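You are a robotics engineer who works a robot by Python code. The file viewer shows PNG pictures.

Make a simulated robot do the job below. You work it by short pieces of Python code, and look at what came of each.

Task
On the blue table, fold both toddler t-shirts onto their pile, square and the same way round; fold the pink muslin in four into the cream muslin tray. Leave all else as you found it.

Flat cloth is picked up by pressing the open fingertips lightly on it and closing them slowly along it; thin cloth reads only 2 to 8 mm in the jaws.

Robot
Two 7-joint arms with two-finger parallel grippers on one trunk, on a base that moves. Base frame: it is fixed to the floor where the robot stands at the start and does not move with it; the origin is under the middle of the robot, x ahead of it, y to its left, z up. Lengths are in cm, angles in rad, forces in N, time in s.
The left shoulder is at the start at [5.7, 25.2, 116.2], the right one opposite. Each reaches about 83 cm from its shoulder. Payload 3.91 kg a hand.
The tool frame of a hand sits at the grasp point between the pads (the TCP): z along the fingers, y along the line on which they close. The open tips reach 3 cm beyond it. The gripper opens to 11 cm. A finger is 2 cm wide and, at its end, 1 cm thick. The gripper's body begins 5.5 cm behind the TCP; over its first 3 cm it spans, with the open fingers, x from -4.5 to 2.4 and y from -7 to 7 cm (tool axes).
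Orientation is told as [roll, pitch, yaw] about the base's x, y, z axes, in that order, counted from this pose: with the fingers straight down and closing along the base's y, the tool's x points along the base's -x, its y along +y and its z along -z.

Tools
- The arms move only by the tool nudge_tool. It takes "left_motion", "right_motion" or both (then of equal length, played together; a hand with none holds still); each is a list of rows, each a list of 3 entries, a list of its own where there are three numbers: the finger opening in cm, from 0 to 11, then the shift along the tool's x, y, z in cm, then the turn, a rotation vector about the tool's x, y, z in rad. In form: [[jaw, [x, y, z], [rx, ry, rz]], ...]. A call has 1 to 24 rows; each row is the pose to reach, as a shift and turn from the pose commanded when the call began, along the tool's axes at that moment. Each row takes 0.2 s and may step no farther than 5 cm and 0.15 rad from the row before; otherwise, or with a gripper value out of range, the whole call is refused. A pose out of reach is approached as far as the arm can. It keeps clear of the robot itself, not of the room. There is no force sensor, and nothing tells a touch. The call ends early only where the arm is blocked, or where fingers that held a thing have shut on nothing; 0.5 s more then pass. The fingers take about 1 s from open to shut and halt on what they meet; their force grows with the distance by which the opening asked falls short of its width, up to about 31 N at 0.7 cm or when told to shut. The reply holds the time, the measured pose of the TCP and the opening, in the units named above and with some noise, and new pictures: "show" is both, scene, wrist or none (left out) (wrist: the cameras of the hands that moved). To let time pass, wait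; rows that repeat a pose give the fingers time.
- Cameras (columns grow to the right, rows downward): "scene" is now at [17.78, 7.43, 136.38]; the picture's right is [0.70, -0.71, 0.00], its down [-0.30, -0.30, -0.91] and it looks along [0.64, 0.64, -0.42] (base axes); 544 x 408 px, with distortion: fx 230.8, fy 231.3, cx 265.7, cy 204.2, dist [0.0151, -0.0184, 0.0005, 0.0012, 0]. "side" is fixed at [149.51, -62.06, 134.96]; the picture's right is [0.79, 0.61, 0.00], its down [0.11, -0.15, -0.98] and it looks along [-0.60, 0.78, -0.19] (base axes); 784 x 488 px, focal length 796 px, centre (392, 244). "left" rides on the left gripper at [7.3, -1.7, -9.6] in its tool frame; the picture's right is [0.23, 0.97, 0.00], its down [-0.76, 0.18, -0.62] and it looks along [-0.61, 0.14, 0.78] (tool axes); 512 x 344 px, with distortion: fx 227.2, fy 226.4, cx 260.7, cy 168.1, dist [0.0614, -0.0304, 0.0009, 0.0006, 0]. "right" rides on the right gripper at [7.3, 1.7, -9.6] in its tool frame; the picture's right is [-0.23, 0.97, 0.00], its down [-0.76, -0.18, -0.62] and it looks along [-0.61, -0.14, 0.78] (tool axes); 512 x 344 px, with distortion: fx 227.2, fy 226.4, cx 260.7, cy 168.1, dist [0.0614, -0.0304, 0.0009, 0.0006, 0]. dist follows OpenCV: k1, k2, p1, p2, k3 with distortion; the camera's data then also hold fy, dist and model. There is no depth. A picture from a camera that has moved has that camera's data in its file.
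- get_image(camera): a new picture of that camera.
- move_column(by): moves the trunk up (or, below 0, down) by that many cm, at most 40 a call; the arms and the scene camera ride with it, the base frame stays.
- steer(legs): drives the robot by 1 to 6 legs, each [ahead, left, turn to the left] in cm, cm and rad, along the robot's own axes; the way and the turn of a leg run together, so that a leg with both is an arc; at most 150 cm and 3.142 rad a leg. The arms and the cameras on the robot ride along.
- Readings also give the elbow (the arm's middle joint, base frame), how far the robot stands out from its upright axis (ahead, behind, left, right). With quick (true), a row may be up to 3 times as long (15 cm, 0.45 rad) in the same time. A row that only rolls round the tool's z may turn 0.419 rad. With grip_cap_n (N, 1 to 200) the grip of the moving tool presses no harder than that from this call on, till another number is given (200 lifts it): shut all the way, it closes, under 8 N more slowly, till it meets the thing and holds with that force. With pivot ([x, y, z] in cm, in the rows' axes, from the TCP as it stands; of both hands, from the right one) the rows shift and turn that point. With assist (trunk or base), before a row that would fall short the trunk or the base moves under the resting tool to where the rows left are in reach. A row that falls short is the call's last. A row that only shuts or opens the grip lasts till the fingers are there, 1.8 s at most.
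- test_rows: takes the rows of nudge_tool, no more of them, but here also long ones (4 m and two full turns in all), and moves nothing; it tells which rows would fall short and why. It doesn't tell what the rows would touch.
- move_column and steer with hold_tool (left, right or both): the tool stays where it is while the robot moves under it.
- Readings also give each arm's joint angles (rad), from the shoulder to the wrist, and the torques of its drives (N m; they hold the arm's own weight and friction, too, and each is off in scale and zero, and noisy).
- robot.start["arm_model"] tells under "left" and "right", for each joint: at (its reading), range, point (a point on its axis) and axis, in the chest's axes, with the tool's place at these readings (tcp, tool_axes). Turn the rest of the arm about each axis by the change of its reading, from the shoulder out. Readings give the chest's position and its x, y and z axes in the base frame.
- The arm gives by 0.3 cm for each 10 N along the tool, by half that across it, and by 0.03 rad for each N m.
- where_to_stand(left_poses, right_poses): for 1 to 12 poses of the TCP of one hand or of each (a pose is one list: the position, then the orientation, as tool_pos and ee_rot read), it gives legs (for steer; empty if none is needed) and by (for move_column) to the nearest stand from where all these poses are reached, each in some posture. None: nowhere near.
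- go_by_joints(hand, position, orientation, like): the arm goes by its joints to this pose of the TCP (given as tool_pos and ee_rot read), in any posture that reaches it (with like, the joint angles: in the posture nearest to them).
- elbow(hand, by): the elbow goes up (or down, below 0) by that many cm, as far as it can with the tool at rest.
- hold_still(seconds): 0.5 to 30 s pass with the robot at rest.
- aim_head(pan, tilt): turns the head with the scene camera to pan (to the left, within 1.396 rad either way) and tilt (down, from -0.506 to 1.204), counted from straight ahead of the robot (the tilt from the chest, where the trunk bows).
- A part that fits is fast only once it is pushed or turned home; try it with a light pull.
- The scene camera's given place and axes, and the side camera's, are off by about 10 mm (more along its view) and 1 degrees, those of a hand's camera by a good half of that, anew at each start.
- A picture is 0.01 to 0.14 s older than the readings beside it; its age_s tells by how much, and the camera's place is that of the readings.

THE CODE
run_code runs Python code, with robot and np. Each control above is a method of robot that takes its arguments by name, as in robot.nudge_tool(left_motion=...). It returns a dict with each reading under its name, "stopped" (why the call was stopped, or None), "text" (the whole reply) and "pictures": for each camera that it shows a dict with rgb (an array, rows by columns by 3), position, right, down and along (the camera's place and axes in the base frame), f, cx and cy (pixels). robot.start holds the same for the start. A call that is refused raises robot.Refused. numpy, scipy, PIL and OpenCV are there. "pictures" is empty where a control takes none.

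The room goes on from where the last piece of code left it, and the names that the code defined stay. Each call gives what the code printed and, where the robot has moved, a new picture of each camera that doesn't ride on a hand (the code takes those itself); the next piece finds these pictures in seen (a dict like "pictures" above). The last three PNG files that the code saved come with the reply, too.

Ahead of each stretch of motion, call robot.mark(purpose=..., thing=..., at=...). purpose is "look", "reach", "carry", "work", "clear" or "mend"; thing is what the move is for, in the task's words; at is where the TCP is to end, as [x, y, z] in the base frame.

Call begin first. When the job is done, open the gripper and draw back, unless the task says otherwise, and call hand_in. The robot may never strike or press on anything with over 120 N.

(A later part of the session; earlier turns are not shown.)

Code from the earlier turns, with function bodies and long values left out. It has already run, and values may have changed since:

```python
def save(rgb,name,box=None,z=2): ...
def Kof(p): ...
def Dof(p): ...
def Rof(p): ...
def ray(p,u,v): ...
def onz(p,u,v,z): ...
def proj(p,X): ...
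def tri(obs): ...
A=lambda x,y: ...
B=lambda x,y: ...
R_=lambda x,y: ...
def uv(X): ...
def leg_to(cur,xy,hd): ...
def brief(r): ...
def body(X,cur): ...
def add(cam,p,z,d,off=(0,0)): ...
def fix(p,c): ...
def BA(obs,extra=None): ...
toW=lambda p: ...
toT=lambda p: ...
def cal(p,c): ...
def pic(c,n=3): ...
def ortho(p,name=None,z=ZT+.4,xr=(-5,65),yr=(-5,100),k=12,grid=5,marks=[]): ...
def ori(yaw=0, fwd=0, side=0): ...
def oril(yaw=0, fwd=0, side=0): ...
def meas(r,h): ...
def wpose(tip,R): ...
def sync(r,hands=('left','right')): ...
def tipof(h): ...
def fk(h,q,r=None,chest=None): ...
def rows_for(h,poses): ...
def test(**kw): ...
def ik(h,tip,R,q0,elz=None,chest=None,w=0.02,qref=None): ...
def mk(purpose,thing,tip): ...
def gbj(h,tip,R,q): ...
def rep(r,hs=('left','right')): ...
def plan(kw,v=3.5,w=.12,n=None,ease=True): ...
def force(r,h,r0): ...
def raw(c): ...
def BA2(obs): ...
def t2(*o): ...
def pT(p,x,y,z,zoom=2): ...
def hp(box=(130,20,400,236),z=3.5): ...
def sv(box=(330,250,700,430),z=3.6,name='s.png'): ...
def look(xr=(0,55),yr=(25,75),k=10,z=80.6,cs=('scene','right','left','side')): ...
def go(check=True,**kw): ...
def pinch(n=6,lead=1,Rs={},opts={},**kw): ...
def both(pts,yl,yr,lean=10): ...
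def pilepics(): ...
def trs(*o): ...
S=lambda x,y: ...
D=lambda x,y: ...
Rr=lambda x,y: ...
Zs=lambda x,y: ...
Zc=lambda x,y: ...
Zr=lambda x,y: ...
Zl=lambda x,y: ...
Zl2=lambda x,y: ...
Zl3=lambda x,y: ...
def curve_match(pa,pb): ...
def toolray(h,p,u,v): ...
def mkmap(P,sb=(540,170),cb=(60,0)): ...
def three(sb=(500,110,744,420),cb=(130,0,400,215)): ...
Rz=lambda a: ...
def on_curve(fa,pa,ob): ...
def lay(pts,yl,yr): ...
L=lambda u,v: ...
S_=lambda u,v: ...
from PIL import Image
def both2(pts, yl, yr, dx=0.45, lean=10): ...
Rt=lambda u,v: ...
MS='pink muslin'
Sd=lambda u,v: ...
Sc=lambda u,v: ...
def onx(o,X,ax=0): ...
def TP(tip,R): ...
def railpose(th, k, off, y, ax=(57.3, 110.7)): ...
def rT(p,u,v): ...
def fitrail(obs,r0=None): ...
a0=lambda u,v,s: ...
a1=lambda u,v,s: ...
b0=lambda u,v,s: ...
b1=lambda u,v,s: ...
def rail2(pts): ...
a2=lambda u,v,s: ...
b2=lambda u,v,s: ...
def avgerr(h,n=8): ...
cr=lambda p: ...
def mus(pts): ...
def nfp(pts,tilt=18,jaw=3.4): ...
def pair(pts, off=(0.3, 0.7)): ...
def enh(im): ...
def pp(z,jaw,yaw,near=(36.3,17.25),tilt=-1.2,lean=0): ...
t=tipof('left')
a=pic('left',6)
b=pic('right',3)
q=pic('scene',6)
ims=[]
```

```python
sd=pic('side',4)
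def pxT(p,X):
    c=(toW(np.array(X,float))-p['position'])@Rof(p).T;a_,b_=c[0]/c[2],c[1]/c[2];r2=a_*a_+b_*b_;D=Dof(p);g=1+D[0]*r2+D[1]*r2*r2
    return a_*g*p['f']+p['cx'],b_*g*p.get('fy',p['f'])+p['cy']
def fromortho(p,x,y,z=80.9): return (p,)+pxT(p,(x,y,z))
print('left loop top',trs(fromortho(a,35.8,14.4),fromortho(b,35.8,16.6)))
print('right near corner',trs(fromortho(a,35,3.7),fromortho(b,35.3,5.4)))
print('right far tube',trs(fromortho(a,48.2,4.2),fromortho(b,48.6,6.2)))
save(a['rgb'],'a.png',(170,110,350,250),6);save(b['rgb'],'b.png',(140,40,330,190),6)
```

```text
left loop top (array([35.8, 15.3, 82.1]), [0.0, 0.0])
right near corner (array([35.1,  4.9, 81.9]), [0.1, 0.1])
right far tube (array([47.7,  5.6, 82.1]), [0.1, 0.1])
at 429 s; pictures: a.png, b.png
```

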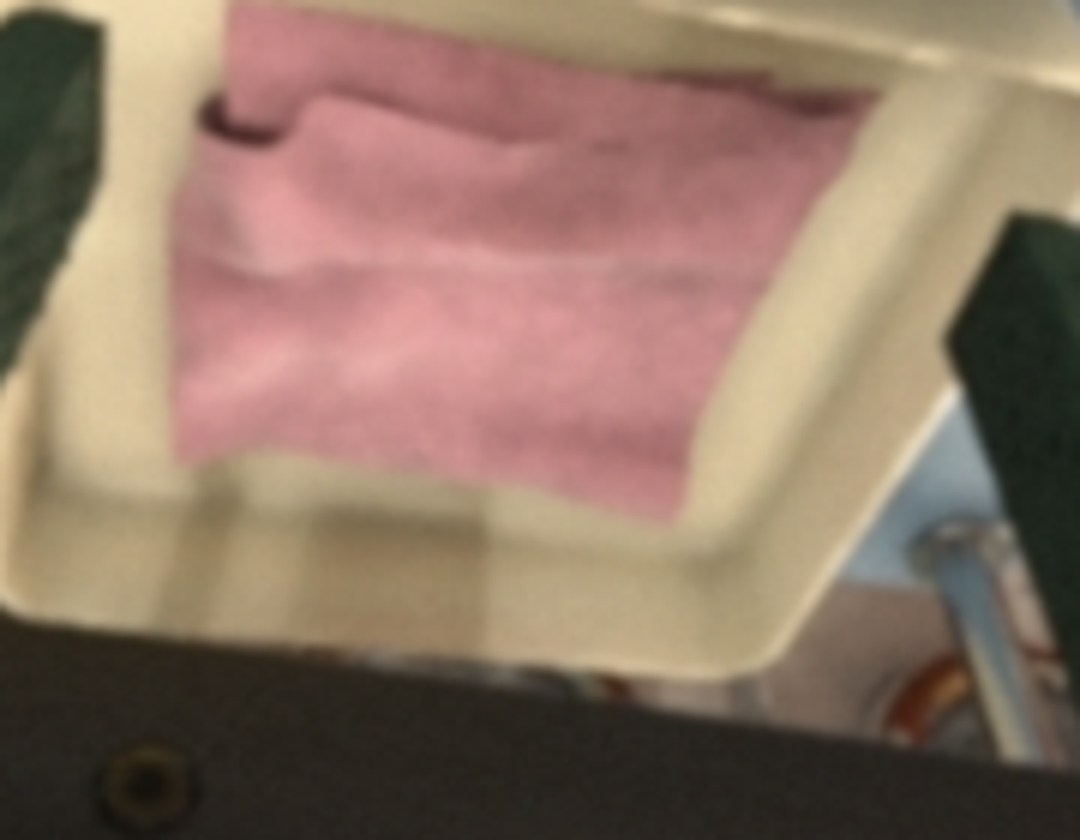

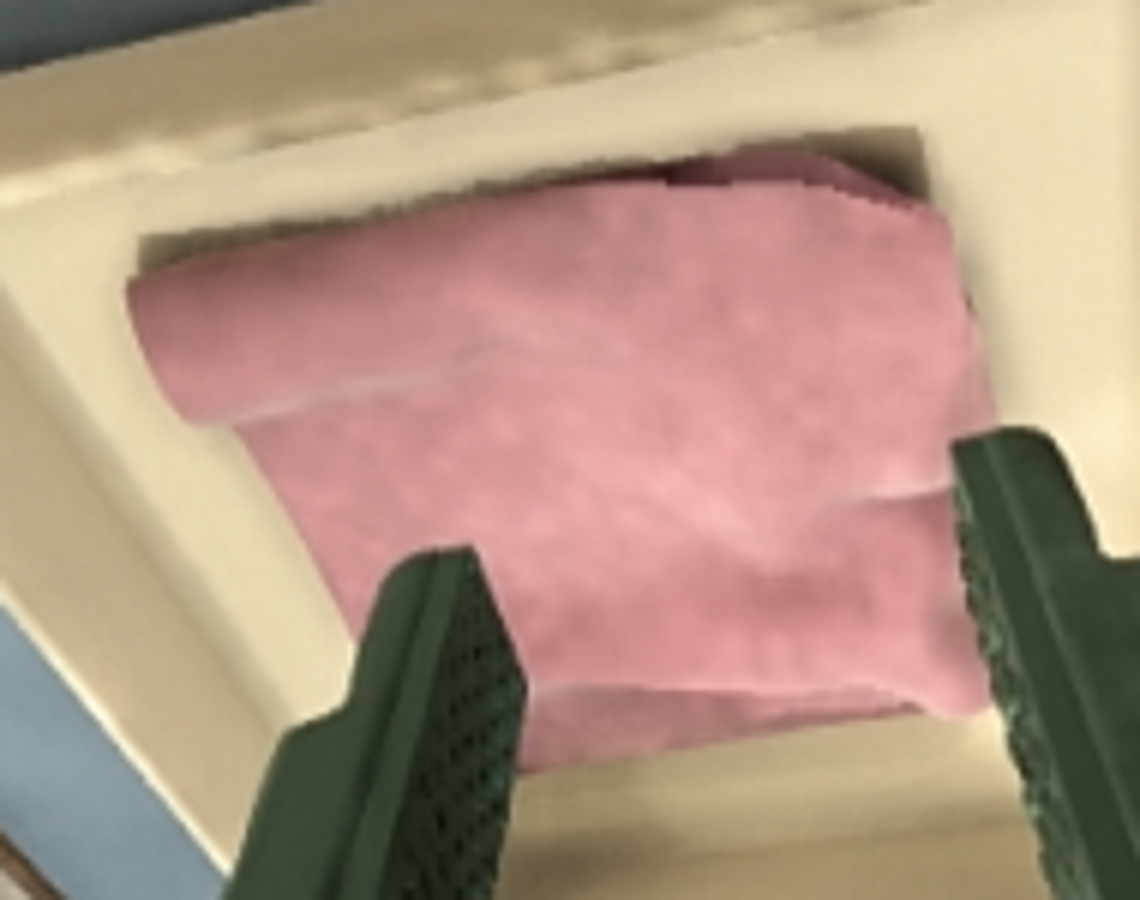

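```python
mk('clear',MS,(22,42,101))
kw=dict(left=[((33,31,97),oril(-88,10,6),9.7),((22,42,101),oril(-88,14,8),9.7)],right=[((33,-3,97),oril(90,11,-6),8),((22,-16,101),oril(88,14,-8),9.7)])
r=go(**kw)
a,b=hp((0,0,512,300),1.85)
q=pic('scene',6);save(q['rgb'],'a.png',None,2.4)
sv((260,260,450,400),6)
```

```text
left tip [ 22.08  42.09 100.96] err [ 0.08  0.09 -0.04] rot [ 0.003 -0.    -0.004] jaw 9.72 q [ 2.66  0.97 -1.63  2.15  1.97 -1.44 -0.35] elb [  6.  75. 116.]
right tip [ 21.95 -16.01 101.05] err [-0.05 -0.01  0.05] rot [-0.003  0.003  0.003] jaw 9.55 q [ 2.22  1.41 -1.15  1.95  1.91 -1.78 -0.92] elb [ -5. -34. 108.]
t 431.9 stopped None ["left joints allow a turn about the tool's z of: [2.618, -3.316]", "right joints allow a turn about the tool's z of: [3.84, -2.094]"]
at 432 s; pictures: scene, side, h.png, a.png, s.png
```

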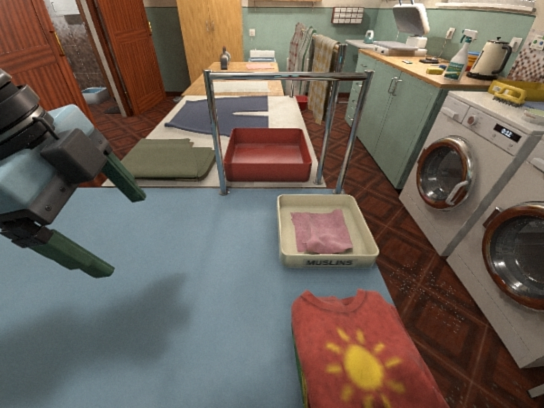

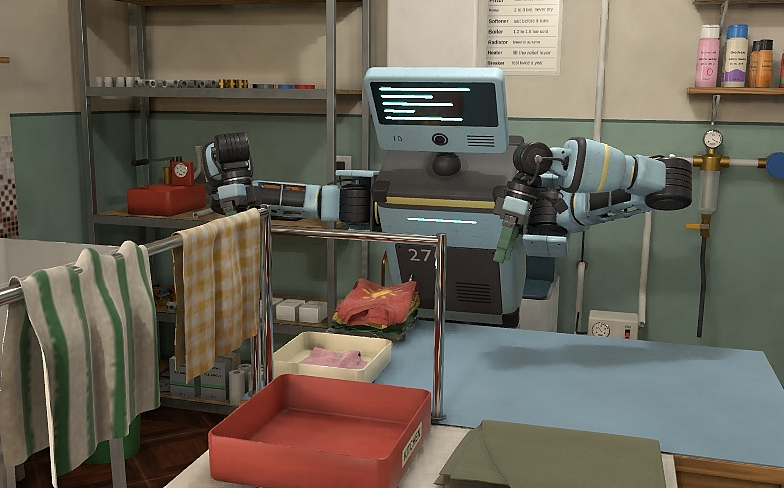

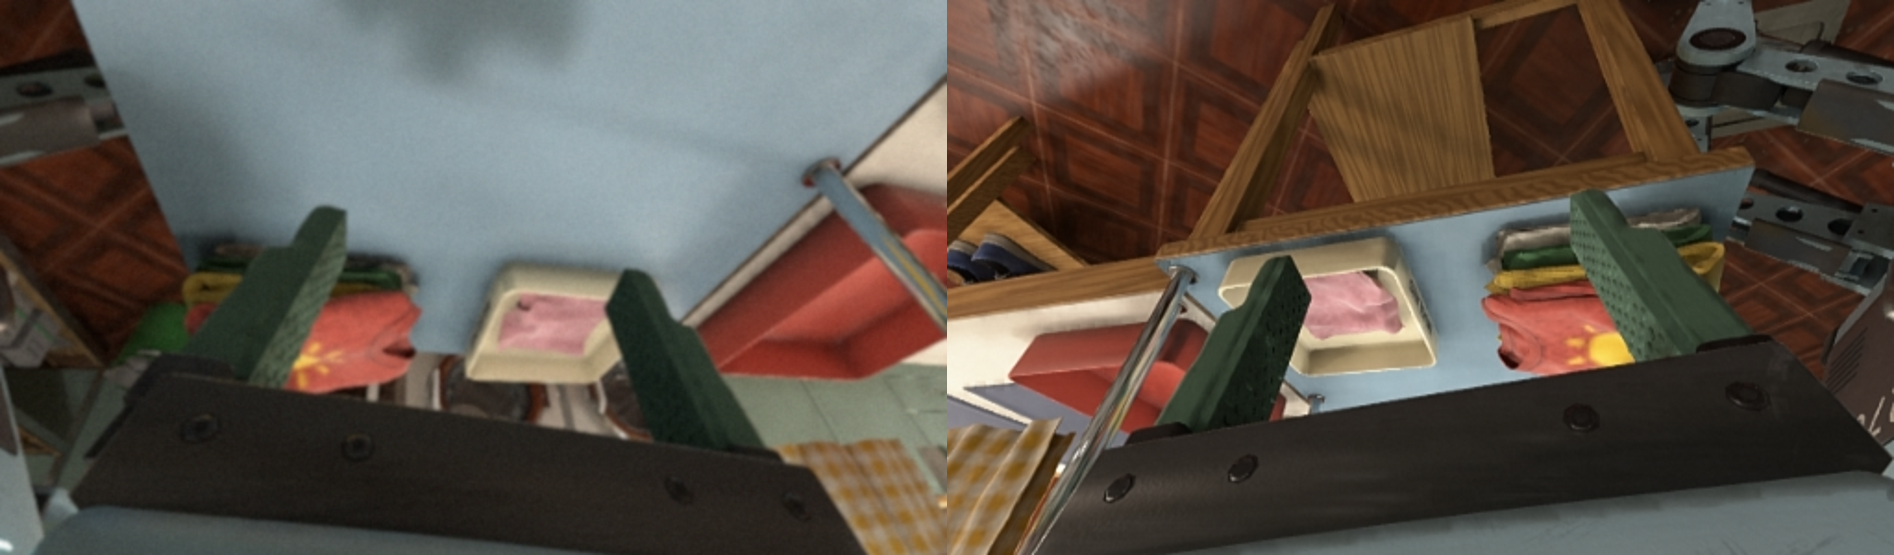

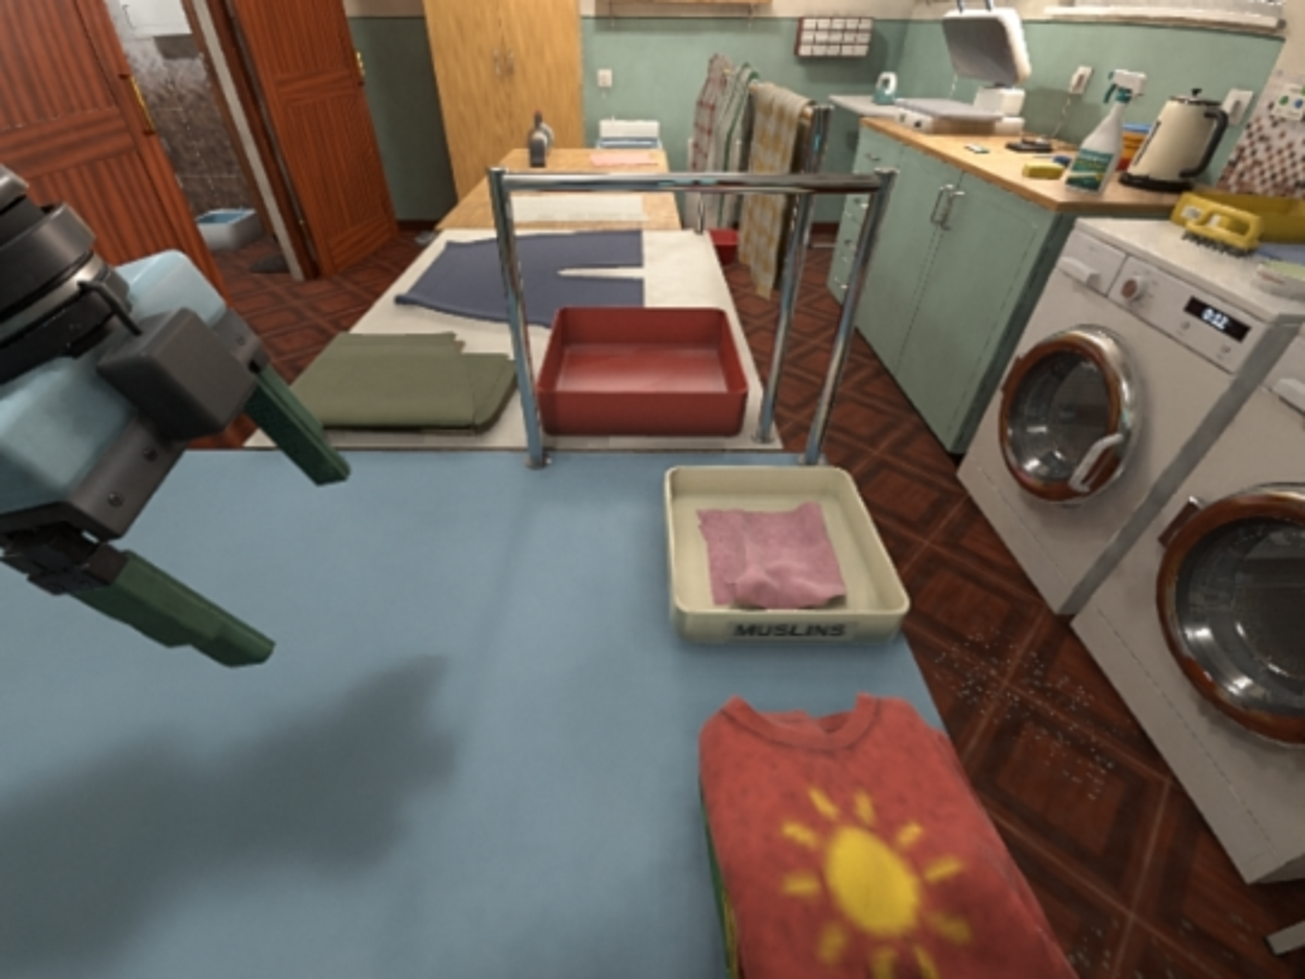

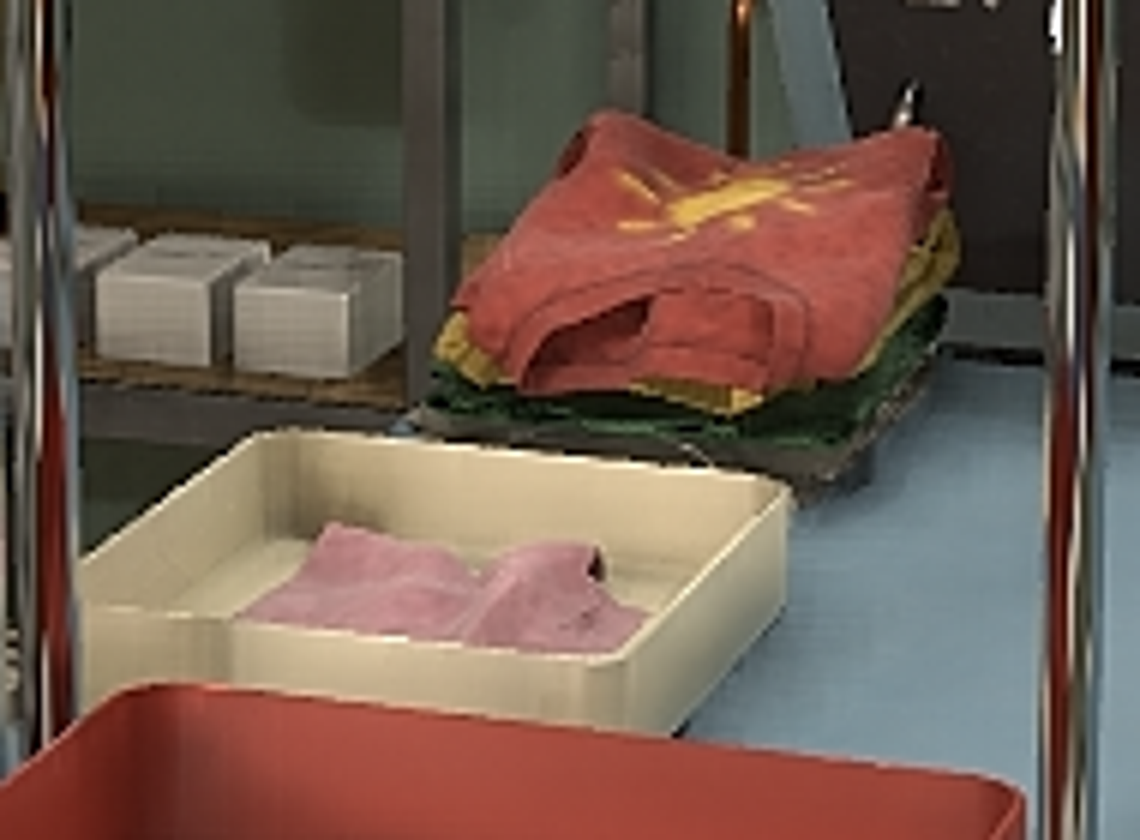

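```python
s0=robot.start['pictures']['side']['rgb'];s1=pic('side',3)['rgb']
Image.fromarray(np.concatenate([np.asarray(s0).astype(np.uint8),s1.astype(np.uint8)],0)).resize((1176,1464),Image.BICUBIC).save('a.png')
```

```text
at 432 s; pictures: a.png
```

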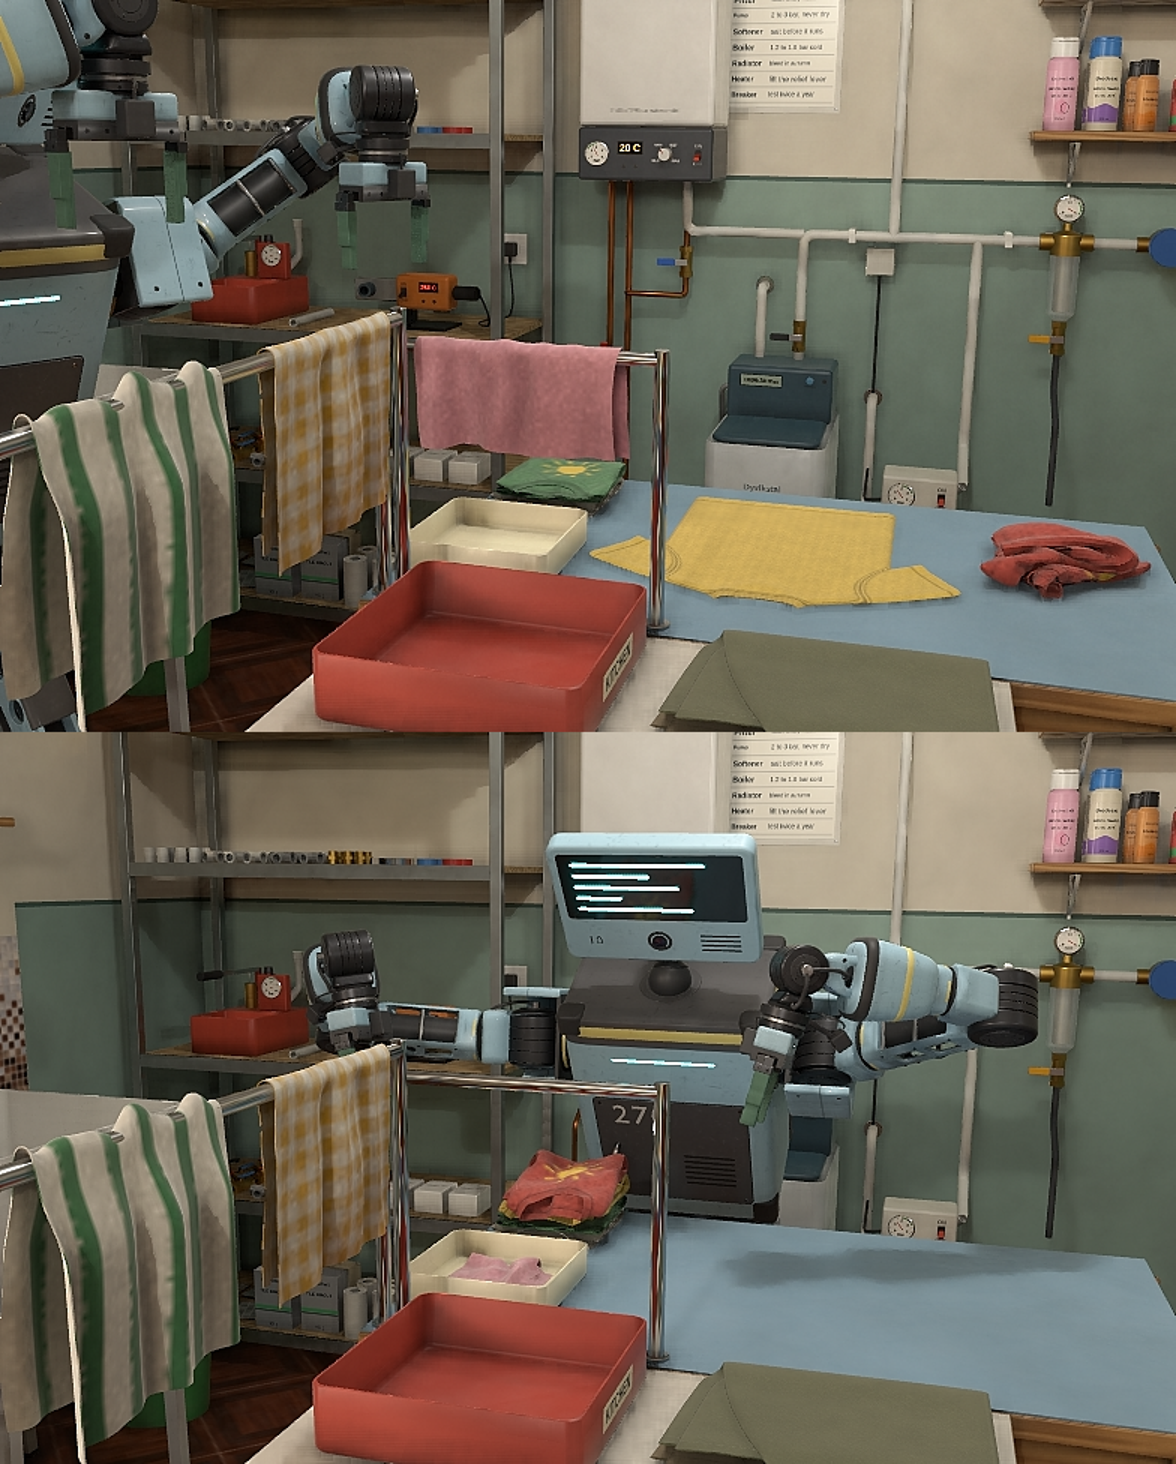

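Request:
hand_in()

```text
Handed in.
```

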